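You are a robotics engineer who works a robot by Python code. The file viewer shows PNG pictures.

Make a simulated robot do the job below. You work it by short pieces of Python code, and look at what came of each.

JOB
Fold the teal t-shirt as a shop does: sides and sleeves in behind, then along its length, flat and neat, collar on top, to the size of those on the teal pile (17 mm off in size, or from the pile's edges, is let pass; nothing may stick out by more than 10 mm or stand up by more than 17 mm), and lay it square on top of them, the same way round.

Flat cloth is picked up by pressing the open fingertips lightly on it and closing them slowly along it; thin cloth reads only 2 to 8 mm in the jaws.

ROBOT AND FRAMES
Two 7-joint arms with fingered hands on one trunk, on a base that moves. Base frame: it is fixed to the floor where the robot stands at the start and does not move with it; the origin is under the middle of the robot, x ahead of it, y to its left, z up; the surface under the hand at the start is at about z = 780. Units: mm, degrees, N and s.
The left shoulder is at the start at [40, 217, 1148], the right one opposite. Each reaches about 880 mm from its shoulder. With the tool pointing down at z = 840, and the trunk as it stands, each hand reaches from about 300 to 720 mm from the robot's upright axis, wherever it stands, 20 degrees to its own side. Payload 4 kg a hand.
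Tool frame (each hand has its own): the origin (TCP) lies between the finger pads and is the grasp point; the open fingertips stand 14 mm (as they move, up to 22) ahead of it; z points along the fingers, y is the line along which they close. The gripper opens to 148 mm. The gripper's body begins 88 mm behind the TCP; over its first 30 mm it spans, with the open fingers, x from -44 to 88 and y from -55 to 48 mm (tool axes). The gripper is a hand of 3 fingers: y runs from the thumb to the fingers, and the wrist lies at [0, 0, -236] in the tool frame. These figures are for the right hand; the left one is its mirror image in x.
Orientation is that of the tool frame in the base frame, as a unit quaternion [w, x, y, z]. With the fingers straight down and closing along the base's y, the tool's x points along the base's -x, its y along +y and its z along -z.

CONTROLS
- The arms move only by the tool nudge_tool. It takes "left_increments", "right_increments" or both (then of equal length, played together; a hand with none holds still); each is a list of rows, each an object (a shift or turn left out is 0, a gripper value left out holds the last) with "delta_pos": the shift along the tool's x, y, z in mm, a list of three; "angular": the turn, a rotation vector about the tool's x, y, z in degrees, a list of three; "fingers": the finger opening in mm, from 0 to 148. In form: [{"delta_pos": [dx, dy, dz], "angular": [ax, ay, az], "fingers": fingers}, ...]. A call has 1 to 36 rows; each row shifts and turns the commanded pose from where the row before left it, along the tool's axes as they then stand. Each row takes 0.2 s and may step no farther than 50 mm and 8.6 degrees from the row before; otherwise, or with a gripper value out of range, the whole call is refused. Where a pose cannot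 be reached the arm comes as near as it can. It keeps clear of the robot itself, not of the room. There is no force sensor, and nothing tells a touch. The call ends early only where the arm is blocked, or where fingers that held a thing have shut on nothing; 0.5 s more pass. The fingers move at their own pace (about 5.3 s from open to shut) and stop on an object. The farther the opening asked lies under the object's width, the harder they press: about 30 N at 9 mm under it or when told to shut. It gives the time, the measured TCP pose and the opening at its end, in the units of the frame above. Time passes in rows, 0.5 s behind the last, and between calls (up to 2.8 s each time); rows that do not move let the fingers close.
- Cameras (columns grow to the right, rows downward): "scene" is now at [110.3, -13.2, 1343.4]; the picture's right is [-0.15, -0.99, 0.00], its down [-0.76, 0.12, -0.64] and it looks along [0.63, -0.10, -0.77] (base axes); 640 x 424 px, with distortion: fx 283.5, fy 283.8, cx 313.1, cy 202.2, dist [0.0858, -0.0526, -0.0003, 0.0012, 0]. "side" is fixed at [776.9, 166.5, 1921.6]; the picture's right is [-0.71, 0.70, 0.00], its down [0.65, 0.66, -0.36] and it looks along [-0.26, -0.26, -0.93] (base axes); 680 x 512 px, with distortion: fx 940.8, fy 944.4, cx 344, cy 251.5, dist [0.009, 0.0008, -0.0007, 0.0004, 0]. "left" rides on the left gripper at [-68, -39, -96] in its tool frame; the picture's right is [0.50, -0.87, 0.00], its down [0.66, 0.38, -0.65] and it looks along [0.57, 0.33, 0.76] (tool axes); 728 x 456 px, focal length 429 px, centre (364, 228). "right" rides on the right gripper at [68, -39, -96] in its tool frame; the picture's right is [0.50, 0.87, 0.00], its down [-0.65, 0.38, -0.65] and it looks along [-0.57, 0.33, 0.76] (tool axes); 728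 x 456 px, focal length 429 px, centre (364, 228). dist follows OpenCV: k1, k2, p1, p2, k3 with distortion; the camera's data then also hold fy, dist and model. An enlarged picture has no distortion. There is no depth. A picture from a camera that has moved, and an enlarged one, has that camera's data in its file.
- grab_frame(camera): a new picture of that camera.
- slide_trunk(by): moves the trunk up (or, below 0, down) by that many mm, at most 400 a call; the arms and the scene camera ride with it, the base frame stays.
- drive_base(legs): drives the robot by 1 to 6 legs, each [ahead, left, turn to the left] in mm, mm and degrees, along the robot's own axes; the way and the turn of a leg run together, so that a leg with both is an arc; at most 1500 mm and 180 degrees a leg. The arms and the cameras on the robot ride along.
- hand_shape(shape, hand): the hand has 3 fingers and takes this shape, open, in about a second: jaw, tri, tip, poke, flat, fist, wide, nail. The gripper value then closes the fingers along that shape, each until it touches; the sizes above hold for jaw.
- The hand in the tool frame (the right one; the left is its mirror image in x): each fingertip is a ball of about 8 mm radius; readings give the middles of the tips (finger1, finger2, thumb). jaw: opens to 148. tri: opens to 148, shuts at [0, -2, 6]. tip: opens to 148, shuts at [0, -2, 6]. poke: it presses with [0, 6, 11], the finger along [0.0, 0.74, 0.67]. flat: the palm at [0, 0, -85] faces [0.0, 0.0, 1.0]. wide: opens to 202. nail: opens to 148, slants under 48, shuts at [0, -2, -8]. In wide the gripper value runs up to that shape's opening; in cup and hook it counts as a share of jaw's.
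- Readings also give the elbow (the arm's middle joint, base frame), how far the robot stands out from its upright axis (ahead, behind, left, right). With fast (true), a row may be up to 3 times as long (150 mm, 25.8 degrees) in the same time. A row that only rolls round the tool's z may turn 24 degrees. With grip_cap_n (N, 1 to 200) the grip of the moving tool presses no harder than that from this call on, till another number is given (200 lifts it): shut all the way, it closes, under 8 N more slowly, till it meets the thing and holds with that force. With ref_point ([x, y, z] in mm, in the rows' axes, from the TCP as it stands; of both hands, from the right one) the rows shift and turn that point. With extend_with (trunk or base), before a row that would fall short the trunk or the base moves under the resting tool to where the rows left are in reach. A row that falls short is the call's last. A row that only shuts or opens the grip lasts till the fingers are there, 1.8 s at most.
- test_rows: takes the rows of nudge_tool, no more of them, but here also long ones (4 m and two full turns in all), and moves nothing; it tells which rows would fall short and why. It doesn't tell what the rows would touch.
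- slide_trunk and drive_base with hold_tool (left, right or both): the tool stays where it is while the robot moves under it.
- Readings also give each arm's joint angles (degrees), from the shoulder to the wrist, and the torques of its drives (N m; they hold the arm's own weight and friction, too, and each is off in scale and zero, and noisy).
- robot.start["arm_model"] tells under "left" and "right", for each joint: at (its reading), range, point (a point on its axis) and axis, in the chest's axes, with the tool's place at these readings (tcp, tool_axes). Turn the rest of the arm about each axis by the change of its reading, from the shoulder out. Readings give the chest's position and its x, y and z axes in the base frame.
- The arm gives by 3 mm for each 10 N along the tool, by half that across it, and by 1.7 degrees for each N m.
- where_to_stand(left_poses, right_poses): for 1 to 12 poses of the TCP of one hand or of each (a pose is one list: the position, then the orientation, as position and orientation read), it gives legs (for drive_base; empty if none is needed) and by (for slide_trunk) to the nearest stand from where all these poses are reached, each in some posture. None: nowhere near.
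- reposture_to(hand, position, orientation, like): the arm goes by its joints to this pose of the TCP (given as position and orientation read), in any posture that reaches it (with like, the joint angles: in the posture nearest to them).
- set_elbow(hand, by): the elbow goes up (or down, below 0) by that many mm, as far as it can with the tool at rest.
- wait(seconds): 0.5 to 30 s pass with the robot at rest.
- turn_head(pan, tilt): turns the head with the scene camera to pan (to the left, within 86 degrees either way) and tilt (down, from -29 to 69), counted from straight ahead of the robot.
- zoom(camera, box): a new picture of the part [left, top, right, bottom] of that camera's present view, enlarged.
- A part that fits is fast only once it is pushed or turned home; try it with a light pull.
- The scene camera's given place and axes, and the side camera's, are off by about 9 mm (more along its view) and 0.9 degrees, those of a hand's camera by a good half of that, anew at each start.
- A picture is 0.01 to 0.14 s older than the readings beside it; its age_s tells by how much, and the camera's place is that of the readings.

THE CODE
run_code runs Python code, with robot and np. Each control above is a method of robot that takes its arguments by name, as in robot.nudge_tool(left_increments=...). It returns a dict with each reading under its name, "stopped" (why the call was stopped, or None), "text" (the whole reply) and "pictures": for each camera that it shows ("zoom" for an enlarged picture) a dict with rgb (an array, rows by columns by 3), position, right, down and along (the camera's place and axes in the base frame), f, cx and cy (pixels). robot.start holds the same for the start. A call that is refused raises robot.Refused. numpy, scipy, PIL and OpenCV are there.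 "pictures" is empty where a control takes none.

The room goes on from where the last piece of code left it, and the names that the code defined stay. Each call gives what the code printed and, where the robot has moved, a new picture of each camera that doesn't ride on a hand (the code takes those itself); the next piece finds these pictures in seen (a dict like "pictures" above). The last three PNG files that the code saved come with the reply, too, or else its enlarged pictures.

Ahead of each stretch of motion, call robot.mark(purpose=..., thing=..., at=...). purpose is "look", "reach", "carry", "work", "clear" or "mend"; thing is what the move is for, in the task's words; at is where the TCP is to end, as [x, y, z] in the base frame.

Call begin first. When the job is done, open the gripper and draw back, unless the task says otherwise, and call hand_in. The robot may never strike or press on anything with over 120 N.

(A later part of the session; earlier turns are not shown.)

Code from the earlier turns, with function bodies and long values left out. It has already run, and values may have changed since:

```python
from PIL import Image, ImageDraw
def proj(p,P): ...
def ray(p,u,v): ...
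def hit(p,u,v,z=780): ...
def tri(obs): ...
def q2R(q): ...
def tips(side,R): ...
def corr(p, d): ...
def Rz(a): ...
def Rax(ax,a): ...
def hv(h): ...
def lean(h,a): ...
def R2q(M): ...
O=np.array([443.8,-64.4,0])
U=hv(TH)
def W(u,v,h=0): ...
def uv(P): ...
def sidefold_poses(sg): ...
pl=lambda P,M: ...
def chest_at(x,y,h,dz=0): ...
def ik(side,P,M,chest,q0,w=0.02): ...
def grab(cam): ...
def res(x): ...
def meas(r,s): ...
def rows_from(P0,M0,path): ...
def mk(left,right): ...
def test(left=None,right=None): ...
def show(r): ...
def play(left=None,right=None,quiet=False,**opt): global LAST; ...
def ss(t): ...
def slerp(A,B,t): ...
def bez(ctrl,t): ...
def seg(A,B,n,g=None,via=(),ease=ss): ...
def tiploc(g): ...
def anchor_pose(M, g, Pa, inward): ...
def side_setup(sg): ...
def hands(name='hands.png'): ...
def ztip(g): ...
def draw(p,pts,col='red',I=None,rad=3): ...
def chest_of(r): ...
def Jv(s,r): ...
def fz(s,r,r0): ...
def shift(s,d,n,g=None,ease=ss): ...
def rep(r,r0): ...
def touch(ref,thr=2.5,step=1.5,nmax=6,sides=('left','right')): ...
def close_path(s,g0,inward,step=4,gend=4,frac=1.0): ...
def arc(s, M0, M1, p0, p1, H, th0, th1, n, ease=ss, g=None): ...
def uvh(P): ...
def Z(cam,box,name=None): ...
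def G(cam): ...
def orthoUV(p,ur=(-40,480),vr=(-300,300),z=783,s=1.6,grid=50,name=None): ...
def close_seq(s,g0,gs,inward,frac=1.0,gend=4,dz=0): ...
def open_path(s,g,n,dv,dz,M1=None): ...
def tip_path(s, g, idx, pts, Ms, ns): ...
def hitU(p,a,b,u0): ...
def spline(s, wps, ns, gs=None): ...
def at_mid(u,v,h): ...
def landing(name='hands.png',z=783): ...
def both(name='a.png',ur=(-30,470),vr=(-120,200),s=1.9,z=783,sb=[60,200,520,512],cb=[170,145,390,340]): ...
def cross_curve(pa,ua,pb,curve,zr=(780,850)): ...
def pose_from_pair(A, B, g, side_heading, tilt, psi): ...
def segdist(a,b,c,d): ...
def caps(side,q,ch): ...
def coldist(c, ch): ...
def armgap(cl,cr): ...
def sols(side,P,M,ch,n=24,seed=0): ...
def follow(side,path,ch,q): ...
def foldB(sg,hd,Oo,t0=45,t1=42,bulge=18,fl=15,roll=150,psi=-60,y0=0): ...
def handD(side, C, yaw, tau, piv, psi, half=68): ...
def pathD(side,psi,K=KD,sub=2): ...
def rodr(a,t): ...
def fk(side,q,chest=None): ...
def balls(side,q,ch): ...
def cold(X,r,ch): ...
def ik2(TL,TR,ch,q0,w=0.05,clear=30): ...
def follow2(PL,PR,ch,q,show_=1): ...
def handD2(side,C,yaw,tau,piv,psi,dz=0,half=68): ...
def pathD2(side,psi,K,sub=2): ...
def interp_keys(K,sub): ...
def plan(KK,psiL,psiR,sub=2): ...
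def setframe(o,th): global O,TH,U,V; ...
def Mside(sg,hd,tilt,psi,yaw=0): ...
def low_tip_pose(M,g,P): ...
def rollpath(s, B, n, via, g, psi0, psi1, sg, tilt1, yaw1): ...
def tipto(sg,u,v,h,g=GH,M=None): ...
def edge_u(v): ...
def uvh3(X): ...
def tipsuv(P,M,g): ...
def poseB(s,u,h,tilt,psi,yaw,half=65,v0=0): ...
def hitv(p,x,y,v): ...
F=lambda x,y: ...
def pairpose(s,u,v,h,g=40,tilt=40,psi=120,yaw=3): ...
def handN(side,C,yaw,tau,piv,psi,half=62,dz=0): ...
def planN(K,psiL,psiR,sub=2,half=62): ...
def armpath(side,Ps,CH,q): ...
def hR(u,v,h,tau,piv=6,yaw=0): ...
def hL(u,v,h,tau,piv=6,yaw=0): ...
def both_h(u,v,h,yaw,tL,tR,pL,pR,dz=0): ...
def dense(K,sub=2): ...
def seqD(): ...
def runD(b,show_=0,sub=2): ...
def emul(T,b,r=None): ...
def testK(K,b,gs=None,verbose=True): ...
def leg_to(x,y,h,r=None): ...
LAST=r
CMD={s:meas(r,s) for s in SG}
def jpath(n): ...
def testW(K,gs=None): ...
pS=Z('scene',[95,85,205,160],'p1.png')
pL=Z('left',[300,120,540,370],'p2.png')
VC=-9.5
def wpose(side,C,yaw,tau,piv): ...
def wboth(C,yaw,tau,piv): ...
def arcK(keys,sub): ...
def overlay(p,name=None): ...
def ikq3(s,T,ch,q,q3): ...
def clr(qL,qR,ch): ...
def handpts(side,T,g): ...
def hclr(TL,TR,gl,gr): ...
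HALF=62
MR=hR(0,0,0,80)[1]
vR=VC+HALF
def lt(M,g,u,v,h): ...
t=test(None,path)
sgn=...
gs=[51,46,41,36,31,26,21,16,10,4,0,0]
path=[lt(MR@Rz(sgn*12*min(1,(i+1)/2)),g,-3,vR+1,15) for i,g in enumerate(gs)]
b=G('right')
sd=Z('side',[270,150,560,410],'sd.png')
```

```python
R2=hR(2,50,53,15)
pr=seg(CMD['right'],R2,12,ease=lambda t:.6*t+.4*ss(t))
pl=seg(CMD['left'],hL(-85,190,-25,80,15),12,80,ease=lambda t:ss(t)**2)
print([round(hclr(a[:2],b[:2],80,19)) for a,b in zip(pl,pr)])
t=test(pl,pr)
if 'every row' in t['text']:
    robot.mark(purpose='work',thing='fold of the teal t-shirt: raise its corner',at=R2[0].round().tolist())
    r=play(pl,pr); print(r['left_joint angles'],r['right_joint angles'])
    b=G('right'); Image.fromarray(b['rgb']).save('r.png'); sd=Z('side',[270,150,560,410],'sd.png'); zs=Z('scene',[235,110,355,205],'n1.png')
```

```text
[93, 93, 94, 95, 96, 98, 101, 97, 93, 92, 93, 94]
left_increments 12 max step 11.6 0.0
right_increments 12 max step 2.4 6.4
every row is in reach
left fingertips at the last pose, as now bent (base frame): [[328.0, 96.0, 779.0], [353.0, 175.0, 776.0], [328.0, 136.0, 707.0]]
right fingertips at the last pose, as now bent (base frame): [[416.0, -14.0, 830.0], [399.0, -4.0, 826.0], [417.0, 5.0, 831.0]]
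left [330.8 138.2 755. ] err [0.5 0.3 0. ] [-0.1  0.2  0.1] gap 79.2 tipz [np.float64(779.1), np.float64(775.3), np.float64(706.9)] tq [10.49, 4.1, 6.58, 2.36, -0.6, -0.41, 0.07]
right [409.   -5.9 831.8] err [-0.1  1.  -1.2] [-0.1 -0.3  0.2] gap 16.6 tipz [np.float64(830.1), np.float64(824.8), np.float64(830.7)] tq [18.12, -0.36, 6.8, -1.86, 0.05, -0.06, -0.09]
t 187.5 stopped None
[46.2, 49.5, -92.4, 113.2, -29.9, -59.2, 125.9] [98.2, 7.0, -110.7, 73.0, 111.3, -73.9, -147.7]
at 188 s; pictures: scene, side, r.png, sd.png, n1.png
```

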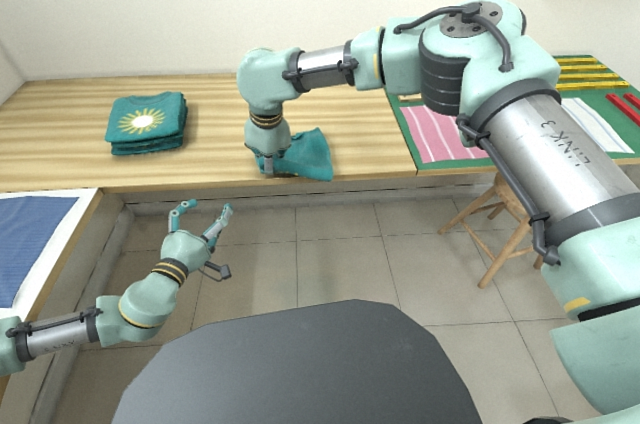

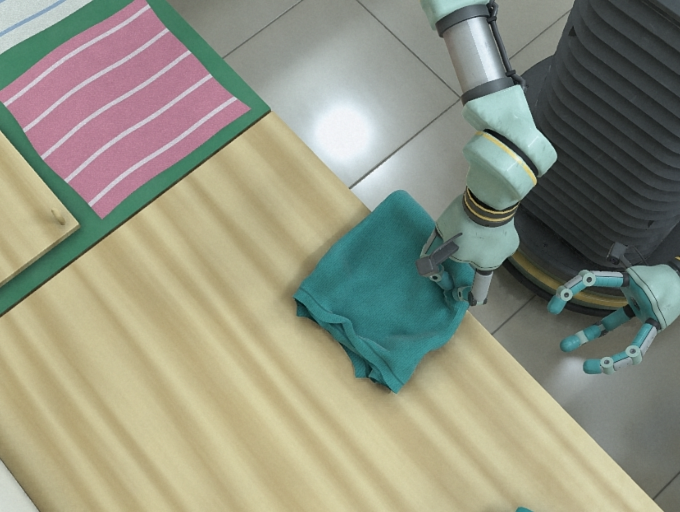

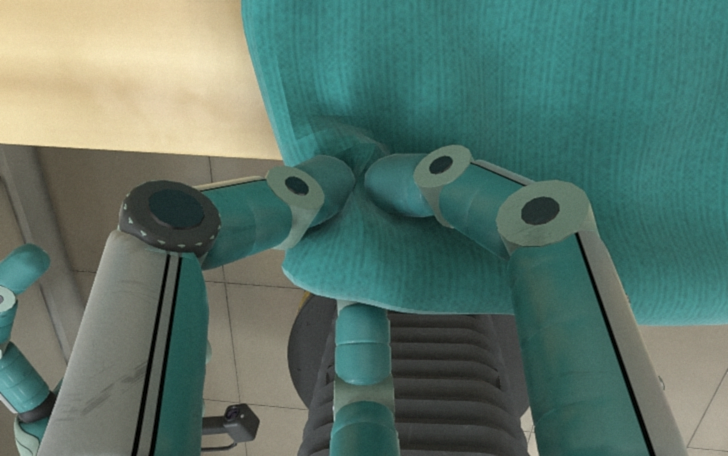

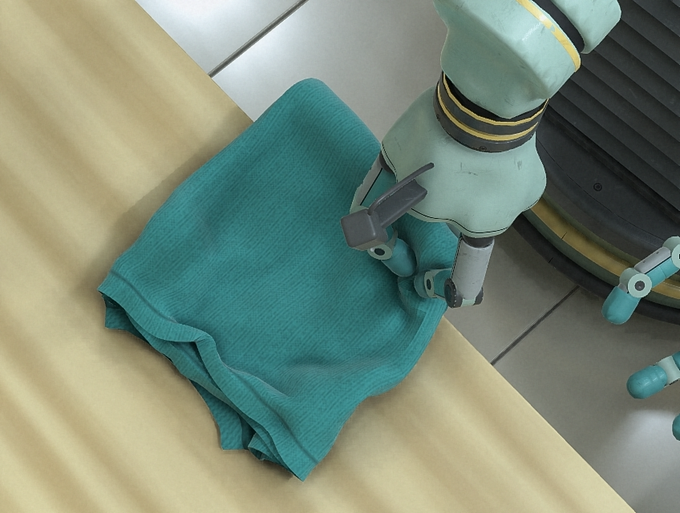

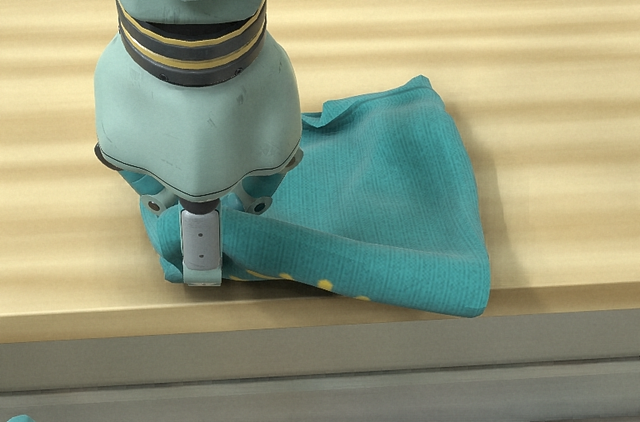

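```python
X,e=tri([(zs,484,305),(sd,312,82)]); print('corner',uvh3(X),np.round(e,1))
for px in[(320,82),(345,108),(378,142),(290,92),(255,125),(200,172)]: print('side',px,[uvh3(hit(sd,*px,780+h)) for h in(10,25,40,55)])
for px in[(475,317),(420,307),(360,295),(300,280),(490,275),(485,235)]: print('scene',px,[uvh3(hit(zs,*px,780+h)) for h in(0,15,30,45)])
for px in[(727,322),(640,322),(515,312),(420,313)]: print('right',px,[uvh3(hit(b,*px,780+h)) for h in(25,40,55,70)])
print('table edge in scene',[uvh3(hit(zs,*px,780)) for px in[(0,318),(640,281)]])
a=G('left'); Image.fromarray(a['rgb']).save('l.png')
```

```text
corner [-38.5 -91.3  25.3] [1.3 1.3]
side (320, 82) [array([-47.9, -93.8,  10. ]), array([-42.5, -89.3,  25. ]), array([-37.1, -84.8,  40. ]), array([-31.7, -80.3,  55. ])]
side (345, 108) [array([-47.5, -69. ,  10. ]), array([-42.1, -64.8,  25. ]), array([-36.7, -60.7,  40. ]), array([-31.3, -56.5,  55. ])]
side (378, 142) [array([-47.1, -36.8,  10. ]), array([-41.7, -33.1,  25. ]), array([-36.3, -29.4,  40. ]), array([-30.9, -25.7,  55. ])]
side (290, 92) [array([ -28. , -101.5,   10. ]), array([-22.8, -96.9,  25. ]), array([-17.7, -92.4,  40. ]), array([-12.6, -87.8,  55. ])]
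side (255, 125) [array([  5.4, -99.1,  10. ]), array([ 10.1, -94.6,  25. ]), array([ 14.8, -90. ,  40. ]), array([ 19.5, -85.5,  55. ])]
side (200, 172) [array([ 54.6, -98. ,  10. ]), array([ 58.7, -93.4,  25. ]), array([ 62.7, -88.9,  40. ]), array([ 66.7, -84.3,  55. ])]
scene (475, 317) [array([-22.9, -87.6,   0. ]), array([-37.3, -85.8,  15. ]), array([-51.7, -83.9,  30. ]), array([-66.1, -82. ,  45. ])]
scene (420, 307) [array([-13.2, -58.5,   0. ]), array([-27.9, -57.5,  15. ]), array([-42.6, -56.5,  30. ]), array([-57.3, -55.6,  45. ])]
scene (360, 295) [array([ -1.6, -26.2,   0. ]), array([-16.6, -26.2,  15. ]), array([-31.7, -26.2,  30. ]), array([-46.7, -26.2,  45. ])]
scene (300, 280) [array([12.6,  6.6,  0. ]), array([-2.9,  5.6, 15. ]), array([-18.4,   4.7,  30. ]), array([-33.8,   3.7,  45. ])]
scene (490, 275) [array([  8.8, -99. ,   0. ]), array([ -6.5, -96.8,  15. ]), array([-21.9, -94.6,  30. ]), array([-37.3, -92.4,  45. ])]
scene (485, 235) [array([ 41.6, -99.6,   0. ]), array([ 25.3, -97.4,  15. ]), array([  8.9, -95.1,  30. ]), array([ -7.4, -92.9,  45. ])]
right (727, 322) [array([-44.5, -87.7,  25. ]), array([-34.2, -74.3,  40. ]), array([-24. , -60.9,  55. ]), array([-13.7, -47.5,  70. ])]
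right (640, 322) [array([-47.7, -57.2,  25. ]), array([-37.1, -47. ,  40. ]), array([-26.5, -36.9,  55. ]), array([-15.9, -26.7,  70. ])]
right (515, 312) [array([-47.9, -10.2,  25. ]), array([-37.2,  -5. ,  40. ]), array([-26.6,   0.3,  55. ]), array([-16. ,   5.5,  70. ])]
right (420, 313) [array([-52.1,  26.5,  25. ]), array([-41.1,  27.8,  40. ]), array([-30. ,  29.2,  55. ]), array([-18.9,  30.5,  70. ])]
table edge in scene [array([ -5. , 169.9,   0. ]), array([  -2. , -181.2,    0. ])]
at 188 s; pictures: l.png
```

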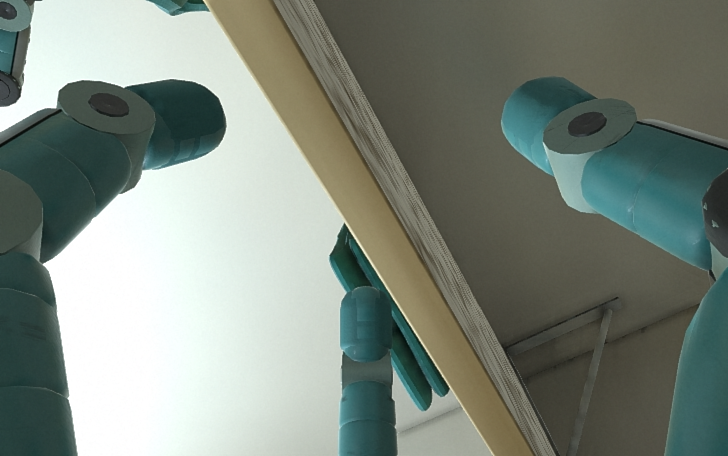

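```python
ML=hL(0,0,0,76)[1]
sgnL=1 if max(tipsuv(W(0,0,0),ML@Rz(8),70),key=lambda t:t[1])[2]>max(tipsuv(W(0,0,0),ML@Rz(-8),70),key=lambda t:t[1])[2] else -1
ML2=ML@Rz(sgnL*8)
pl=spline('left',[hL(-82,70,-28,80,13),hL(-80,-30,-15,79,10),(W(-68,-70,48),ML2)],[4,4,5],72)
print([round(hclr(a[:2],R2,76,17)) for a in pl]); print(tipsuv(*pl[-1][:2],72))
pl2=pl+[(W(-17,-70,48),ML2,72)]; print(round(hclr(pl2[-1][:2],R2,72,17)),tipsuv(*pl2[-1][:2],72))
t=test(pl2,None)
if 'every row' in t['text'] and min(hclr(a[:2],R2,76,17) for a in pl)>10:
    robot.mark(purpose='reach',thing='fold of the teal t-shirt, second corner',at=pl2[-1][0].round().tolist())
    r=play(pl,None); print(r['left_joint angles'],r['right_joint angles'])
    a,b=hands('hands.png'); sd=Z('side',[270,130,560,390],'sd.png'); zs=Z('scene',[245,125,365,220],'n1.png')
```

```text
[85, 65, 52, 53, 49, 38, 32, 33, 32, 29, 30, 35, 34]
[array([-52.7, -36.1,  72.1]), array([ -62.9, -111.1,   63.7]), array([-72.7, -64.5,   4.3])]
13 [array([ -1.7, -36.1,  72.1]), array([ -11.9, -111.1,   63.7]), array([-21.7, -64.5,   4.3])]
left_increments 14 max step 51.0 1.8
every row is in reach
left fingertips at the last pose, as now bent (base frame): [[387.0, -171.0, 845.0], [402.0, -90.0, 854.0], [379.0, -119.0, 780.0]]
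left [ 333.1 -123.1  827.4] err [ 0.8 -0.5 -0.6] [-0.1  0.3 -0.3] gap 71.8 tipz [np.float64(842.3), np.float64(851.1), np.float64(783.6)] tq [12.01, -3.68, 5.96, 3.1, -0.93, -0.1, 0.15]
right [409.1  -6.7 832.1] err [ 0.   0.2 -0.9] [0.1 0.3 0.2] gap 16.6 tipz [np.float64(830.3), np.float64(825.2), np.float64(830.9)] tq [18.61, 0.2, 6.52, -1.63, -0.03, 0.04, -0.02]
t 191.3 stopped None
[44.9, 4.9, -80.2, 107.1, 4.8, -102.2, 98.0] [98.1, 6.8, -110.5, 72.3, 112.1, -74.4, -148.2]
at 191 s; pictures: scene, side, hands.png, sd.png, n1.png
```

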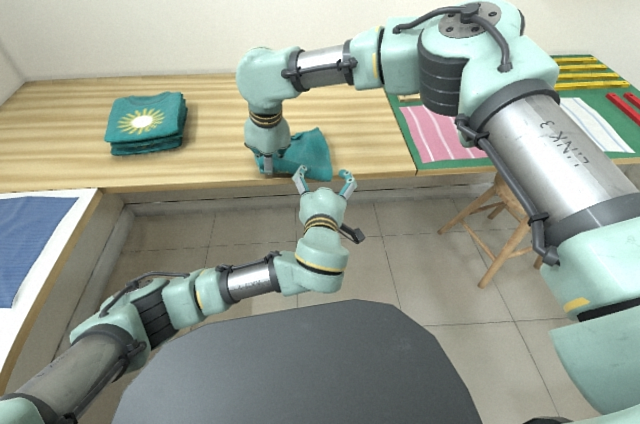

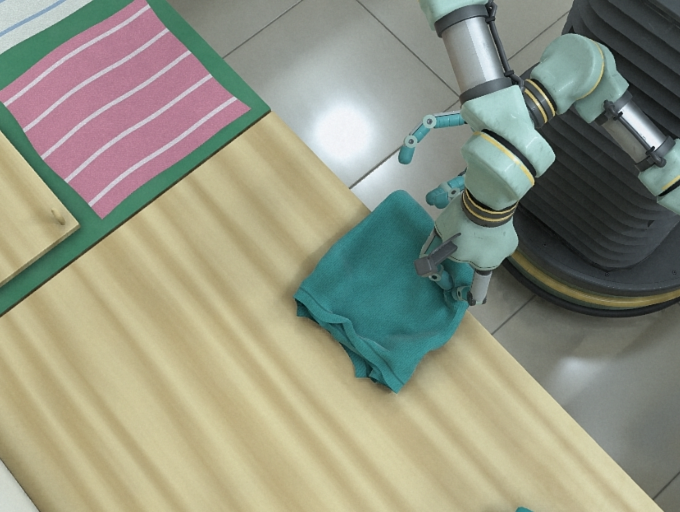

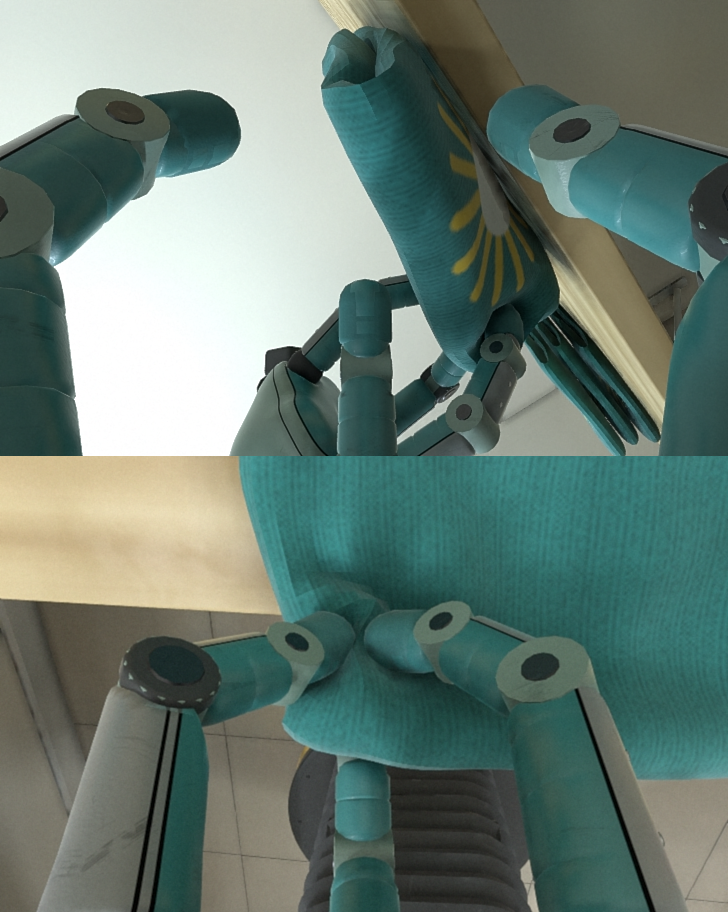

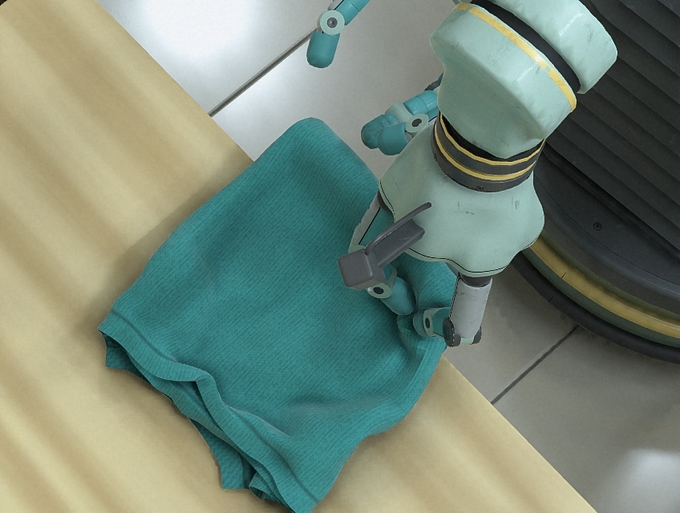

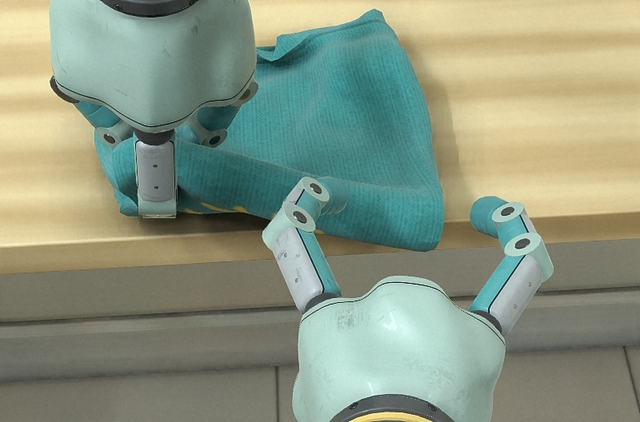

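```python
a=G('left')
def hitu(p,x,y,u):
    d=ray(p,x,y); t=(u-(p['position']-O)@U)/(d@U); return uvh3(p['position']+t*d)
print(uvh3(a['position']))
for nm,px in dict(top0=(323,90),top1=(347,155),top2=(372,205),top3=(412,285),apex=(362,86),apex2=(388,70),bot=(397,40),ray1=(462,172),ray2=(462,222),ray3=(460,265)).items(): print(nm,[hitu(a,*px,u) for u in(-38,-30,-20)])
for px in[(323,90),(362,86),(388,70)]:
    X,e=tri([(a,*px),(sd,312,120)]); print(px,uvh3(X),np.round(e,1))
print([(uvh3(t),proj(a,t).round(0)) for t in tips('left',LAST)])
```

```text
[-175.9 -121.2   26.8]
top0 [array([ -38. , -100. ,   36.3]), array([-30. , -98.8,  36.9]), array([-20. , -97.2,  37.6])]
top1 [array([-38. , -79.1,  43.8]), array([-30. , -76.7,  44.8]), array([-20. , -73.6,  46. ])]
top2 [array([-38. , -59.1,  48.6]), array([-30. , -55.5,  49.9]), array([-20. , -51. ,  51.5])]
top3 [array([-38. , -20.8,  57.9]), array([-30. , -15. ,  59.7]), array([-20. ,  -7.7,  61.9])]
apex [array([-38. , -93.2,  26.2]), array([-30. , -91.6,  26.2]), array([-20. , -89.6,  26.1])]
apex2 [array([-38. , -91.8,  17. ]), array([-30. , -90.1,  16.4]), array([-20. , -88. ,  15.7])]
bot [array([-38. , -96.9,   9.8]), array([-30. , -95.5,   8.8]), array([-20. , -93.8,   7.6])]
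ray1 [array([-38. , -47.8,  16.8]), array([-30. , -43.6,  16.2]), array([-20. , -38.2,  15.5])]
ray2 [array([-38. , -30.9,  27.3]), array([-30. , -25.7,  27.4]), array([-20. , -19.1,  27.4])]
ray3 [array([-38. , -15.2,  38.1]), array([-30. ,  -9.1,  38.8]), array([-20. ,  -1.4,  39.6])]
(323, 90) [-35.3 -95.1  35.5] [4.6 4.6]
(362, 86) [-38.8 -93.3  26.2] [0.1 0.1]
(388, 70) [-42.1 -94.2  17.7] [1.5 1.5]
[(array([ -62. , -111.3,   62.3]), array([223., 137.])), (array([-51.1, -36.3,  71.1]), array([367., 301.])), (array([-71.8, -65.3,   3.6]), array([513., 136.]))]
at 191 s; pictures: none, as the robot has not moved
```

```python
ML3=ML@Rz(-sgnL*2)
pl=seg(CMD['left'],lt(ML2,72,-17,-66,1)[:2],4,72)
gs=[67,62,57,52,47,42,37,32,27,22,16,10,4,0,0]
for i,g in enumerate(gs):
    f=min(1,(i+1)/5); pl.append(lt(slerp(ML2,ML3,f),g,-17+3*f,-66-2*f,1+21*f))
print([round(hclr(a[:2],R2,max(a[2],17),17)) for a in pl]); print(uvh3(pl[-1][0]),tipsuv(*pl[-1][:2],17))
t=test(pl,None)
if 'every row' in t['text'] and min(hclr(a[:2],R2,max(a[2],17),17) for a in pl)>4:
    robot.mark(purpose='reach',thing='fold of the teal t-shirt, second corner',at=pl[-1][0].round().tolist())
    r=play(pl,None,grip_cap_n=16); print(r['left_joint angles'],r['right_joint angles'])
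    a,b=hands('hands.png'); sd=Z('side',[270,130,560,390],'sd.png'); zs=Z('scene',[245,115,365,210],'n1.png')
```

```text
[33, 25, 18, 11, 11, 11, 12, 12, 13, 16, 19, 23, 26, 30, 34, 34, 34, 34, 34]
[-15.5 -66.9  37.8] [array([ -7. , -53. ,  43.7]), array([ -9.6, -81.4,  45.4]), array([-14.4, -68.1,  20.5])]
left_increments 19 max step 19.2 2.0
every row is in reach
left fingertips at the last pose, as now bent (base frame): [[391.0, -161.0, 840.0], [402.0, -86.0, 835.0], [380.0, -124.0, 773.0]]
left [ 385.4 -122.1  817.5] err [ 0.6  0.5 -0.3] [-0.1 -0.  -0.1] gap 18.1 tipz [np.float64(823.1), np.float64(821.3), np.float64(802.4)] tq [13.95, -4.51, 6.16, 3.04, -0.79, -0.02, 0.14]
right [409.1  -6.8 832.1] err [ 0.   0.1 -0.9] [0.1 0.3 0.2] gap 16.6 tipz [np.float64(830.3), np.float64(825.2), np.float64(831.8)] tq [18.61, -0.45, 6.74, -1.55, -0.03, 0.21, -0.04]
t 195.8 stopped None
[47.1, 4.4, -77.7, 96.9, 1.6, -89.9, 104.9] [98.1, 6.8, -110.5, 72.4, 112.1, -74.4, -148.1]
at 196 s; pictures: scene, side, hands.png, sd.png, n1.png
```

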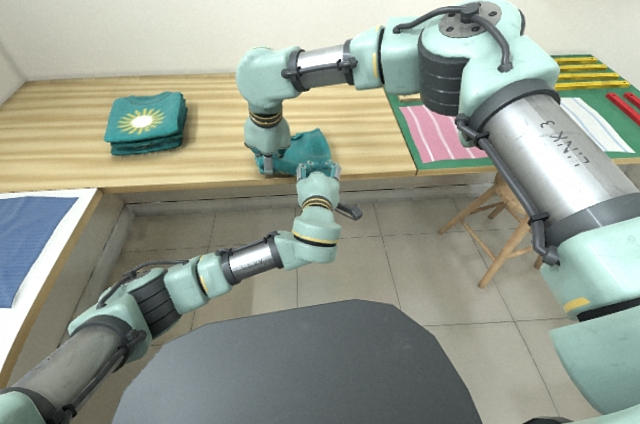

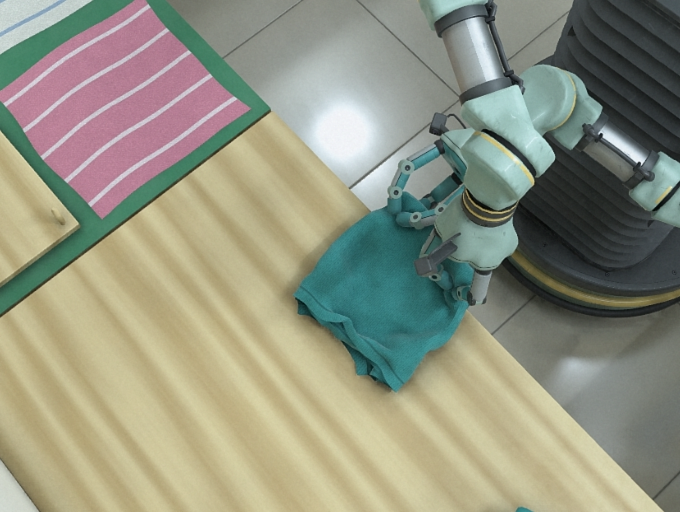

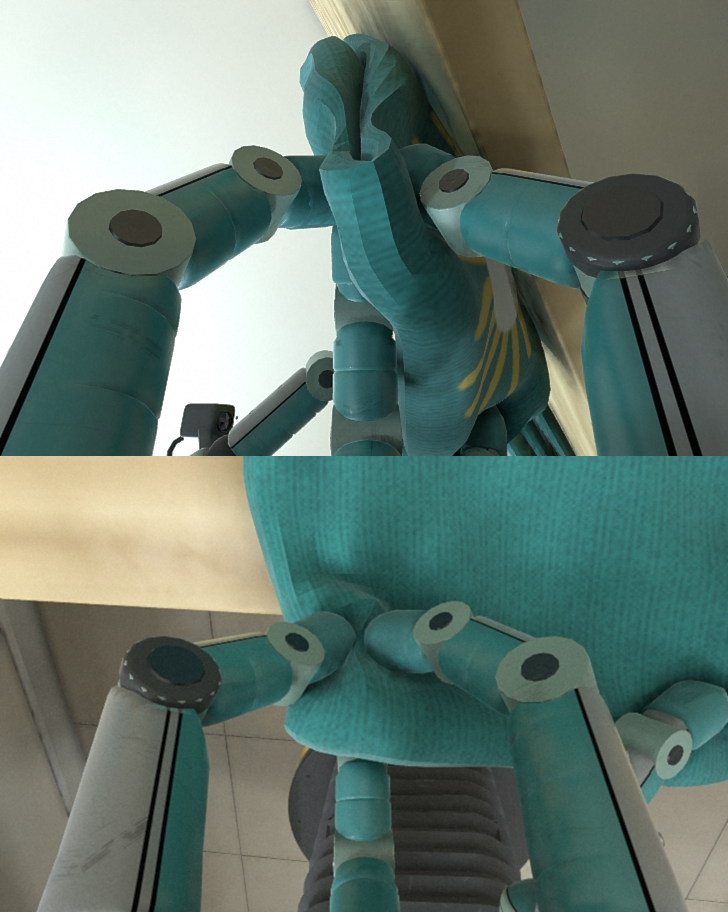

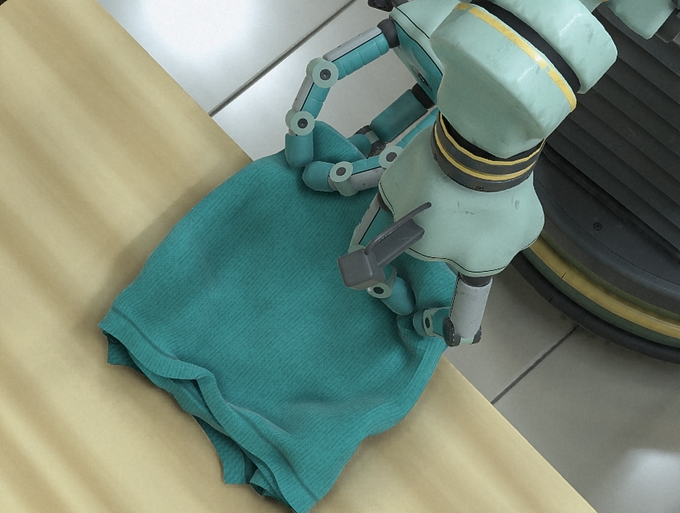

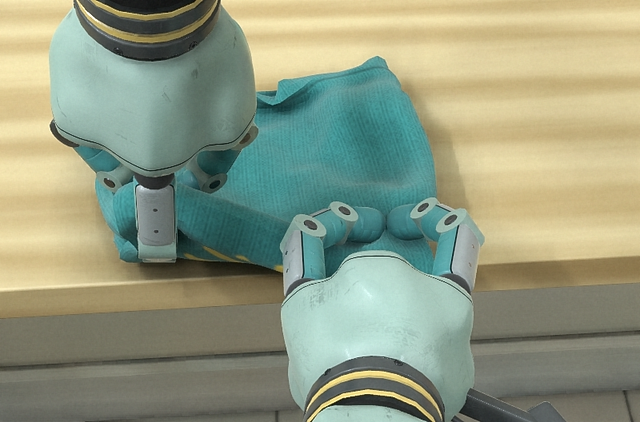

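```python
from scipy.interpolate import PchipInterpolator
HALF=60
def keypath(keys,ns,fn,ease0=True,ease1=True):
    keys=np.array(keys,float); t=np.r_[0,np.cumsum(ns)]
    f=PchipInterpolator(np.r_[-1,t,t[-1]+1],np.vstack([keys[0] if ease0 else 2*keys[0]-keys[1],keys,keys[-1]]))
    k0=fn(*keys[0]); off=[(CMD[s][0]-k0[j][0],CMD[s][1]@k0[j][1].T) for j,s in enumerate(('left','right'))]
    L=[];R=[]
    for i in range(1,t[-1]+1):
        k=fn(*f(i)); w=1-ss(min(1,i/t[1]))
        for j,out in enumerate((L,R)): out.append((k[j][0]+w*off[j][0],slerp(np.eye(3),off[j][1],w)@k[j][1],None))
    return L,R
LK=[(-6.7,-8.5,45.4,-8.5,76,15,6,6,7.6),(-12,VC,100,-12,62,6,6,6,5),(-35,VC,165,-24,47,-5,5,5,0),(-70,VC,220,-47,35,-15,2,2,0)]
pl,pr=keypath(LK,[5,5,5],both_h)
print([round(hclr(a[:2],b[:2],18,17)) for a,b in zip(pl,pr)],[round(np.linalg.norm(a[0]-b[0]),1) for a,b in zip(pl,pr)][:6])
qs=follow2([p[:2] for p in pl],[p[:2] for p in pr],chest_of(LAST),np.r_[LAST['left_joint angles'],LAST['right_joint angles']],4)
LK2=[LK[-1],(-98,VC+10,250,-87,19,-23,-3,-3,0),(-92,VC+25,270,-132,-8,-28,-6,-6,0),(-60,VC+50,285,-178,-30,-30,-8,-8,0)]
t=test(pl+[(*k[0],None) for k in arcK(LK2,3)[1:]],pr+[(*k[1],None) for k in arcK(LK2,3)[1:]]); test(pl,pr)
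if 'every row' in t['text']:
    robot.mark(purpose='carry',thing='folded teal t-shirt: turn it over and take it to the pile',at=pl[-1][0].round().tolist())
    r=play(pl,pr); print(r['left_joint angles'],r['right_joint angles'])
    a,b=hands('hands.png')
```

```text
[33, 30, 25, 21, 18, 18, 17, 17, 16, 17, 17, 18, 18, 19, 19] [np.float64(119.3), np.float64(119.7), np.float64(120.1), np.float64(120.4), np.float64(120.4), np.float64(120.3)]
0 [ 63.   6. -97.  97.  16. -97. 126.] [  97.    6. -109.   70.  113.  -77. -148.] e 0.6 col 28 arm 25 (7, 7)
4 [ 74.  11. -91. 107.  39. -88. 109.] [  98.    4. -101.   59.  126.  -93. -141.] e 1.4 col 69 arm 19 (7, 7)
8 [ 85.  14. -85. 109.  66. -86.  97.] [ 100.    1.  -95.   48.  139. -108. -133.] e 1.6 col 104 arm 17 (7, 7)
12 [ 94.  18. -79. 108.  97. -85.  71.] [ 103.    2.  -93.   42.  153. -118. -112.] e 1.3 col 136 arm 20 (7, 7)
left_increments 24 max step 30.0 17.6
right_increments 24 max step 16.0 15.0
every row is in reach
left fingertips at the last pose, as now bent (base frame): [[346.0, 54.0, 1058.0], [345.0, 39.0, 1062.0], [363.0, 46.0, 1069.0]]
right fingertips at the last pose, as now bent (base frame): [[341.0, -63.0, 1059.0], [357.0, -72.0, 1066.0], [342.0, -82.0, 1057.0]]
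left_increments 15 max step 20.8 6.3
right_increments 15 max step 15.4 6.5
every row is in reach
left fingertips at the last pose, as now bent (base frame): [[286.0, -111.0, 1001.0], [298.0, -100.0, 1001.0], [282.0, -94.0, 989.0]]
right fingertips at the last pose, as now bent (base frame): [[377.0, -32.0, 994.0], [373.0, -13.0, 998.0], [391.0, -20.0, 995.0]]
left [ 288.8 -100.2  999.8] err [ 1.2  0.3 -0.2] [ 0.1 -0.1 -0.1] gap 17.4 tipz [np.float64(999.5), np.float64(1000.2), np.float64(986.5)] tq [16.52, -1.21, 7.39, -0.76, -0.3, 0.37, 0.16]
right [380.5 -23.2 999.1] err [ 0.6  0.6 -0.9] [ 0.   0.1 -0.1] gap 16.6 tipz [np.float64(994.1), np.float64(998.6), np.float64(995.1)] tq [19.35, -0.28, 5.27, -0.79, 0.23, 0.3, -0.04]
t 200.2 stopped None
[83.8, 14.2, -61.3, 108.3, 106.4, -107.6, 69.6] [102.7, 5.0, -87.3, 46.5, 152.9, -120.8, -101.2]
at 200 s; pictures: scene, side, hands.png
```

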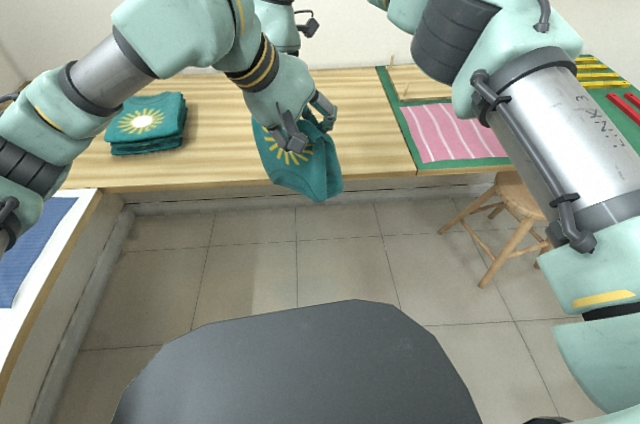

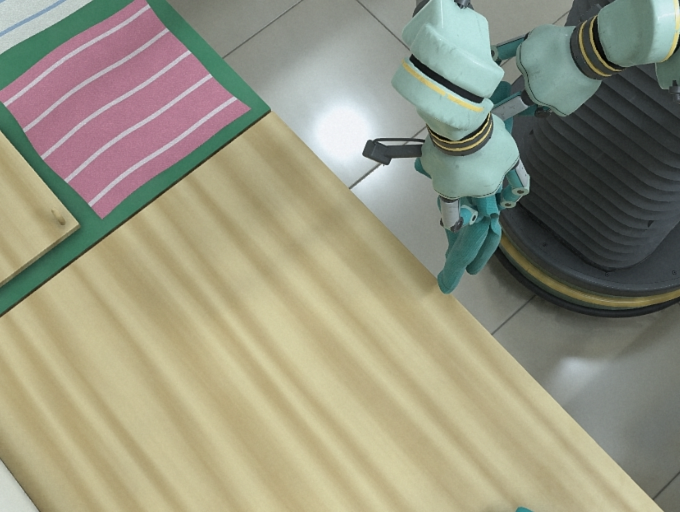

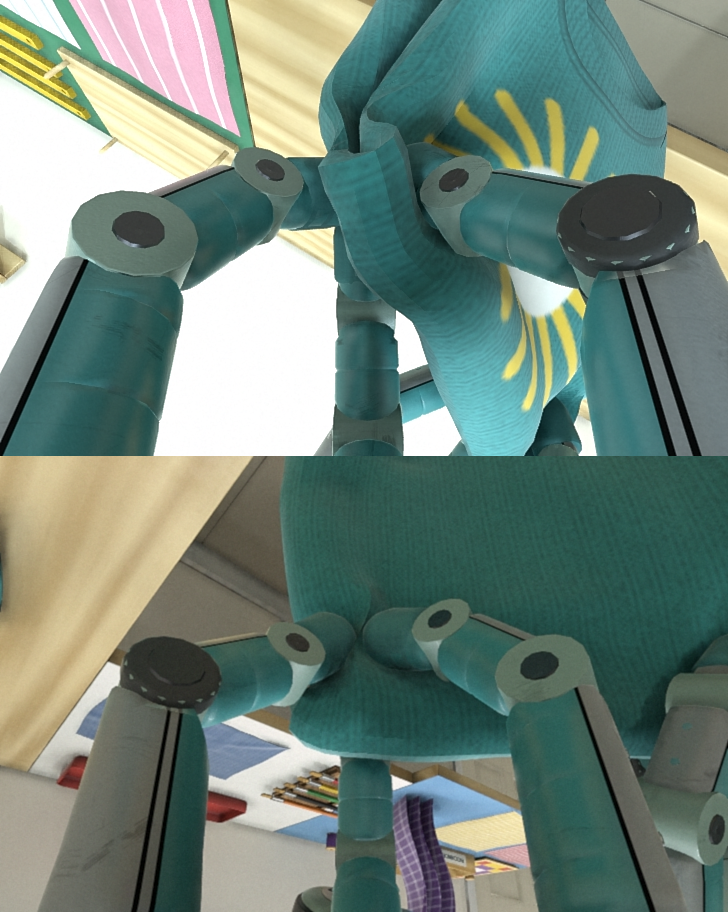

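```python
LK2=[LK[-1],(-98,VC+10,250,-87,19,-23,-3,-3,0),(-92,VC+25,270,-132,-8,-28,-6,-6,0),(-50,VC+55,285,-182,-30,-30,-8,-8,0)]
pl,pr=keypath(LK2,[8,8,10],both_h)
print([round(hclr(a[:2],b[:2],18,17)) for a,b in zip(pl,pr)])
qs=follow2([p[:2] for p in pl],[p[:2] for p in pr],chest_of(LAST),np.r_[LAST['left_joint angles'],LAST['right_joint angles']],5)
t=test(pl,pr)
if 'every row' in t['text']:
    robot.mark(purpose='carry',thing='folded teal t-shirt: turn it over and take it to the pile',at=pl[-1][0].round().tolist())
    r=play(pl,pr); print(r['left_joint angles'],r['right_joint angles'],r['stands out'])
    a,b=hands('hands.png'); zs=Z('scene',[170,30,370,220],'n1.png')
```

```text
[19, 20, 20, 21, 21, 22, 22, 22, 21, 21, 20, 19, 18, 18, 17, 17, 16, 16, 16, 16, 16, 16, 16, 16, 16, 16]
0 [  84.   14.  -62.  107.  107. -107.   68.] [ 102.    4.  -87.   44.  153. -122. -101.] e 1.1 col 109 arm 21 (7, 7)
5 [  92.   17.  -64.  102.  129. -112.   43.] [ 104.   14.  -87.   58.  153. -111.  -77.] e 0.6 col 134 arm 25 (7, 7)
10 [ 100.   15.  -70.   93.  147. -127.   18.] [106.  24. -88.  75. 143. -95. -51.] e 0.4 col 152 arm 27 (7, 7)
15 [ 103.   15.  -72.   94.  149. -141.   -2.] [110.  31. -91.  92. 129. -84. -18.] e 0.3 col 159 arm 28 (7, 7)
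20 [  93.   17.  -57.   99.  139. -154.  -32.] [117.  28. -97. 101. 117. -84.  26.] e 0.2 col 138 arm 29 (7, 7)
25 [  81.   15.  -39.   98.  129. -161.  -59.] [120.  22. -98. 100. 116. -92.  51.] e 0.1 col 108 arm 29 (7, 7)
left_increments 26 max step 14.0 7.3
right_increments 26 max step 7.3 6.6
every row is in reach
left fingertips at the last pose, as now bent (base frame): [[362.0, 59.0, 1059.0], [359.0, 43.0, 1062.0], [378.0, 49.0, 1068.0]]
right fingertips at the last pose, as now bent (base frame): [[347.0, -59.0, 1058.0], [364.0, -68.0, 1066.0], [348.0, -77.0, 1057.0]]
left [ 363.2   50.7 1063.9] err [ 0.8 -0.7 -1.1] [ 0.1  0.3 -0. ] gap 17.0 tipz [np.float64(1058.3), np.float64(1061.1), np.float64(1066.1)] tq [17.56, 0.62, 7.23, -0.65, -0.5, -0.09, 0.1]
right [ 351.4  -67.5 1063.3] err [ 0.   0.6 -1.7] [-0.1  0.1  0.1] gap 16.3 tipz [np.float64(1058.0), np.float64(1065.1), np.float64(1056.6)] tq [13.86, -0.45, 5.67, -3.62, -0.18, -0.22, -0.01]
t 206.4 stopped None
[87.5, 20.9, -50.9, 99.3, 119.8, -137.6, -71.1] [131.4, 19.3, -115.0, 101.2, 117.8, -74.2, 45.0] [620.0, 280.0, 400.0, 380.0]
at 207 s; pictures: scene, side, hands.png, n1.png
```

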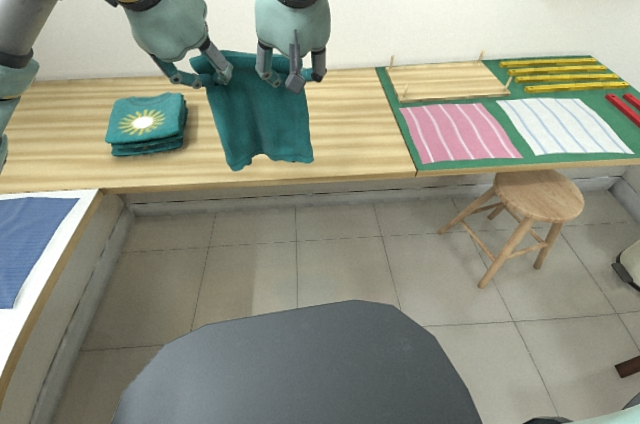

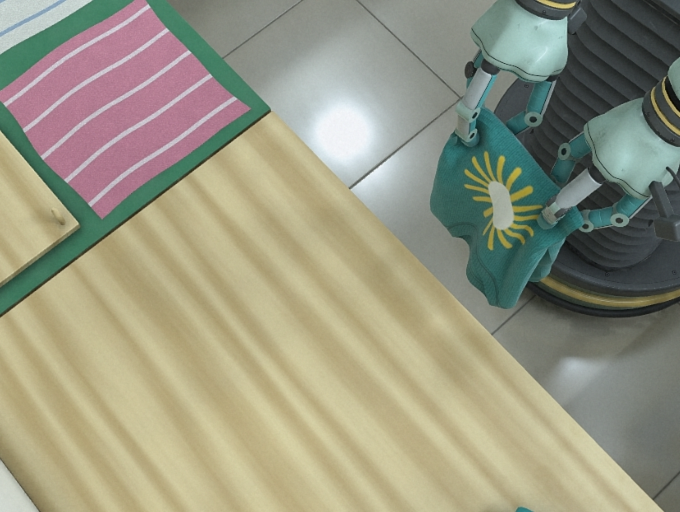

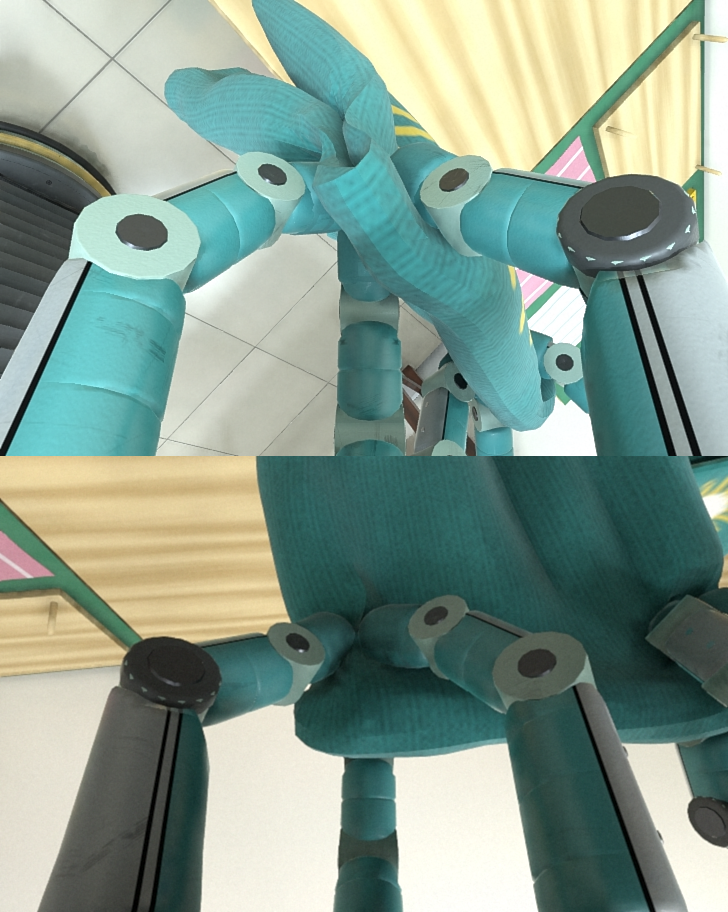

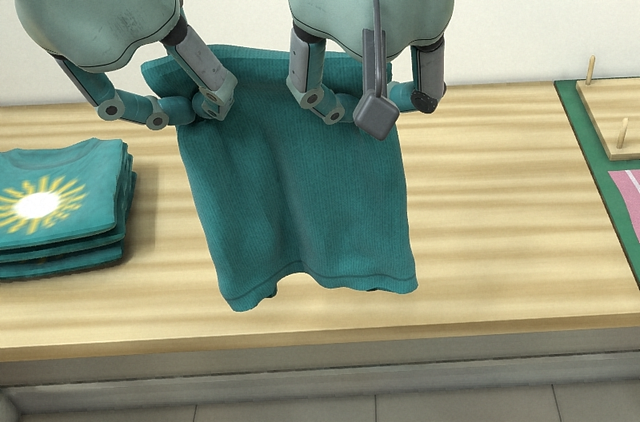

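```python
def wb(x,y,z,yaw,tL,tR,pL,pR,half=60):
    global HALF
    HALF=half
    return (wpose('left',(x,y,z),yaw,tL,pL),wpose('right',(x,y,z),yaw,tR,pR))
for tL,tR in((-30,-30),(-42,-24),(-24,-42),(-48,-20),(-20,-48)):
    print(tL,tR,[(pL,pR,round(hclr(*wb(0,0,1000,-173,tL,tR,pL,pR,61),17,17))) for pL,pR in((-8,-8),(-8,2),(-5,4),(-2,6),(0,8))])
sd=Z('side',[400,70,620,330],'sd.png'); zs=Z('scene',[180,40,340,180],'n1.png')
for nm,obs in dict().items(): pass
```

```text
-30 -30 [(-8, -8, 19), (-8, 2, 12), (-5, 4, 6), (-2, 6, -14), (0, 8, -31)]
-42 -24 [(-8, -8, 21), (-8, 2, 14), (-5, 4, 10), (-2, 6, 7), (0, 8, -4)]
-24 -42 [(-8, -8, 21), (-8, 2, 16), (-5, 4, 12), (-2, 6, 9), (0, 8, -4)]
-48 -20 [(-8, -8, 24), (-8, 2, 16), (-5, 4, 13), (-2, 6, 10), (0, 8, 7)]
-20 -48 [(-8, -8, 24), (-8, 2, 19), (-5, 4, 16), (-2, 6, 12), (0, 8, 9)]
at 207 s; pictures: sd.png, n1.png
```

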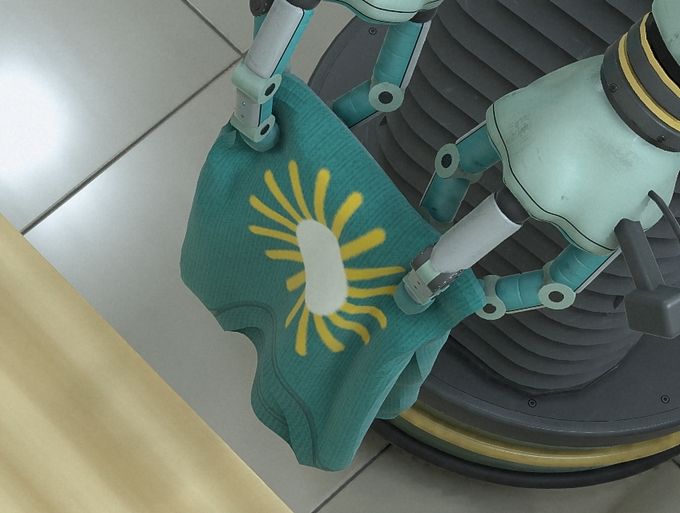

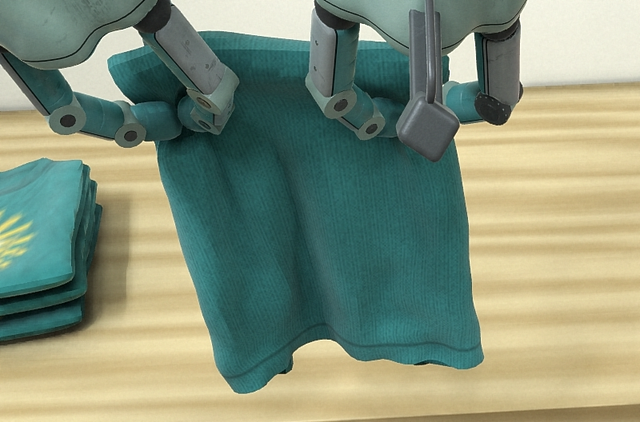

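```python
a=G('left')
print('C',(CMD['left'][0]+CMD['right'][0])/2)
for nm,obs in dict(hemL=[(zs,232,388),(sd,388,418),(a,170,90)],hemL2=[(zs,232,388),(a,170,90)],shL=[(sd,335,470),(a,255,2)],shR=[(sd,183,270),(zs,420,364)],tipL=[(zs,280,374),(sd,300,462)]).items():
    X,e=tri(obs); print(nm,X.round(0),np.round(e,1))
print([hit(zs,482,358,z).round(0) for z in(870,880,890)],[hit(sd,226,330,z).round(0) for z in(870,880,890)],[hit(sd,183,270,z).round(0) for z in(880,890,900)])
# pile, from the earlier scene and left-hand pictures
for nm,ps,pl_ in (('nearL',(73,315),(405,417)),('nearR',(474,255),(224,108))):
    X,e=tri([(pS,*ps),(pL,*pl_)]); print(nm,X.round(1),np.round(e,1))
for z in(828,833,838):
    print(z,{k:hit(pS,*v,z)[:2].round(0) for k,v in dict(nL=(72,308),nR=(475,250),fL=(138,85),fR=(490,42),tL=(226,64),tR=(420,37),sun=(275,205),mL=(100,180),mR=(482,140)).items()})
print(pS['position'])
```

```text
C [ 356.90453854   -8.37288645 1065.        ]
hemL [350.  64. 872.] [3.1 7.1 7.4]
hemL2 [343.  65. 880.] [0.6 0.6]
shL [412.  65. 893.] [0.9 0.9]
shR [371. -75. 867.] [15. 15.]
tipL [402.  42. 837.] [1.5 1.5]
[array([ 363., -103.,  870.]), array([ 351., -102.,  880.]), array([ 340., -101.,  890.])] [array([384., -44., 870.]), array([388., -42., 880.]), array([391., -40., 890.])] [array([377., -87., 880.]), array([381., -84., 890.]), array([385., -82., 900.])]
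nearL [533.5 390.8 831.2] [1.2 1.2]
nearR [549.  220.4 834.3] [0.4 0.4]
828 {'nL': array([543., 397.]), 'nR': array([562., 225.]), 'fL': array([732., 426.]), 'fR': array([750., 250.]), 'tL': array([747., 386.]), 'tR': array([761., 289.]), 'sun': array([612., 327.]), 'mL': array([645., 417.]), 'mR': array([655., 238.])}
833 {'nL': array([535., 392.]), 'nR': array([555., 222.]), 'fL': array([723., 421.]), 'fR': array([741., 247.]), 'tL': array([738., 381.]), 'tR': array([751., 285.]), 'sun': array([604., 322.]), 'mL': array([637., 412.]), 'mR': array([646., 235.])}
838 {'nL': array([528., 387.]), 'nR': array([547., 219.]), 'fL': array([713., 415.]), 'fR': array([731., 244.]), 'tL': array([728., 376.]), 'tR': array([742., 281.]), 'sun': array([596., 318.]), 'mL': array([628., 407.]), 'mR': array([638., 231.])}
[ -96.85715988  -53.7066225  1275.80622001]
at 207 s; pictures: none, as the robot has not moved
```

```python
for k,(px,z) in dict(n2L=((107,338),814),n2R=((497,275),815),n3L=((107,382),796),n3R=((492,328),797),f2R=((517,84),812),f3R=((528,127),794)).items(): print(k,hit(pS,*px,z)[:2].round(0))
B2=(45,85,16,LAST['chest position'][2]-1147.3)
AX=hv(7); PC=np.array([643,321,0.])
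def lay(s,z,tL,tR,pL=-3,pR=5,dv=0,half=61): 
    C=PC+AX*s+hv(97)*dv; return wb(C[0],C[1],z,-173,tL,tR,pL,pR,half)
LAY=[lay(112,1062,-46,-26),lay(118,990,-52,-32),lay(60,975,-58,-38),lay(-10,940,-64,-45),lay(-60,890,-70,-52),lay(-87,864,-75,-57)]
r=testK(LAY,B2); print([round(hclr(*k,17,17)) for k in LAY])
qs=follow2([k[0] for k in LAY],[k[1] for k in LAY],chest_at(*B2),np.r_[LAST['left_joint angles'],LAST['right_joint angles']],1)
print(leg_to(*B2[:3]))
```

```text
n2L [538. 388.]
n2R [560. 219.]
n3L [529. 395.]
n3R [544. 225.]
f2R [734. 239.]
f3R [721. 237.]
right hand would fall short: row 1, 2 (row 1: the arm is stretched; short by 22.0 mm and 2.0 degrees; another posture of the arm reaches the last pose; with extend_with the robot looks for a place from which the rows are in reach)
left fingertips at the last pose, as now bent (base frame): [[349.0, 118.0, 857.0], [347.0, 102.0, 860.0], [356.0, 110.0, 877.0]]
right fingertips at the last pose, as now bent (base frame): [[332.0, -3.0, 854.0], [342.0, -8.0, 869.0], [330.0, -19.0, 856.0]]
[9, 9, 9, 9, 8, 8]
0 [  87.   16.  -54.   66.   78.  -95. -122.] [ 108.  -16. -108.   11.  126.  -97.    6.] e 16.3 col 123 arm 21 (4, 4)
1 [  78.   20.  -57.   75.   65.  -82. -121.] [ 104.  -11. -111.   27.  116.  -87.   15.] e 2.8 col 108 arm 21 (7, 7)
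2 [  71.   29.  -58.   97.   58.  -85. -108.] [ 110.    0. -114.   67.  104.  -85.   46.] e 2.8 col 117 arm 21 (7, 7)
3 [ 60.  36. -59. 116.  45. -87. -97.] [ 112.    2. -118.   92.   93.  -90.   74.] e 3.1 col 126 arm 20 (4, 4)
4 [ 48.  41. -62. 126.  26. -82. -91.] [ 109.   -3. -123.  104.   86. -100.   98.] e 3.4 col 101 arm 19 (4, 4)
5 [ 41.  43. -65. 128.  10. -78. -87.] [ 106.   -7. -126.  108.   85. -109.  112.] e 3.4 col 68 arm 19 (4, 4)
[273.7, 88.2, 13.9]
at 207 s; pictures: scene, side
```

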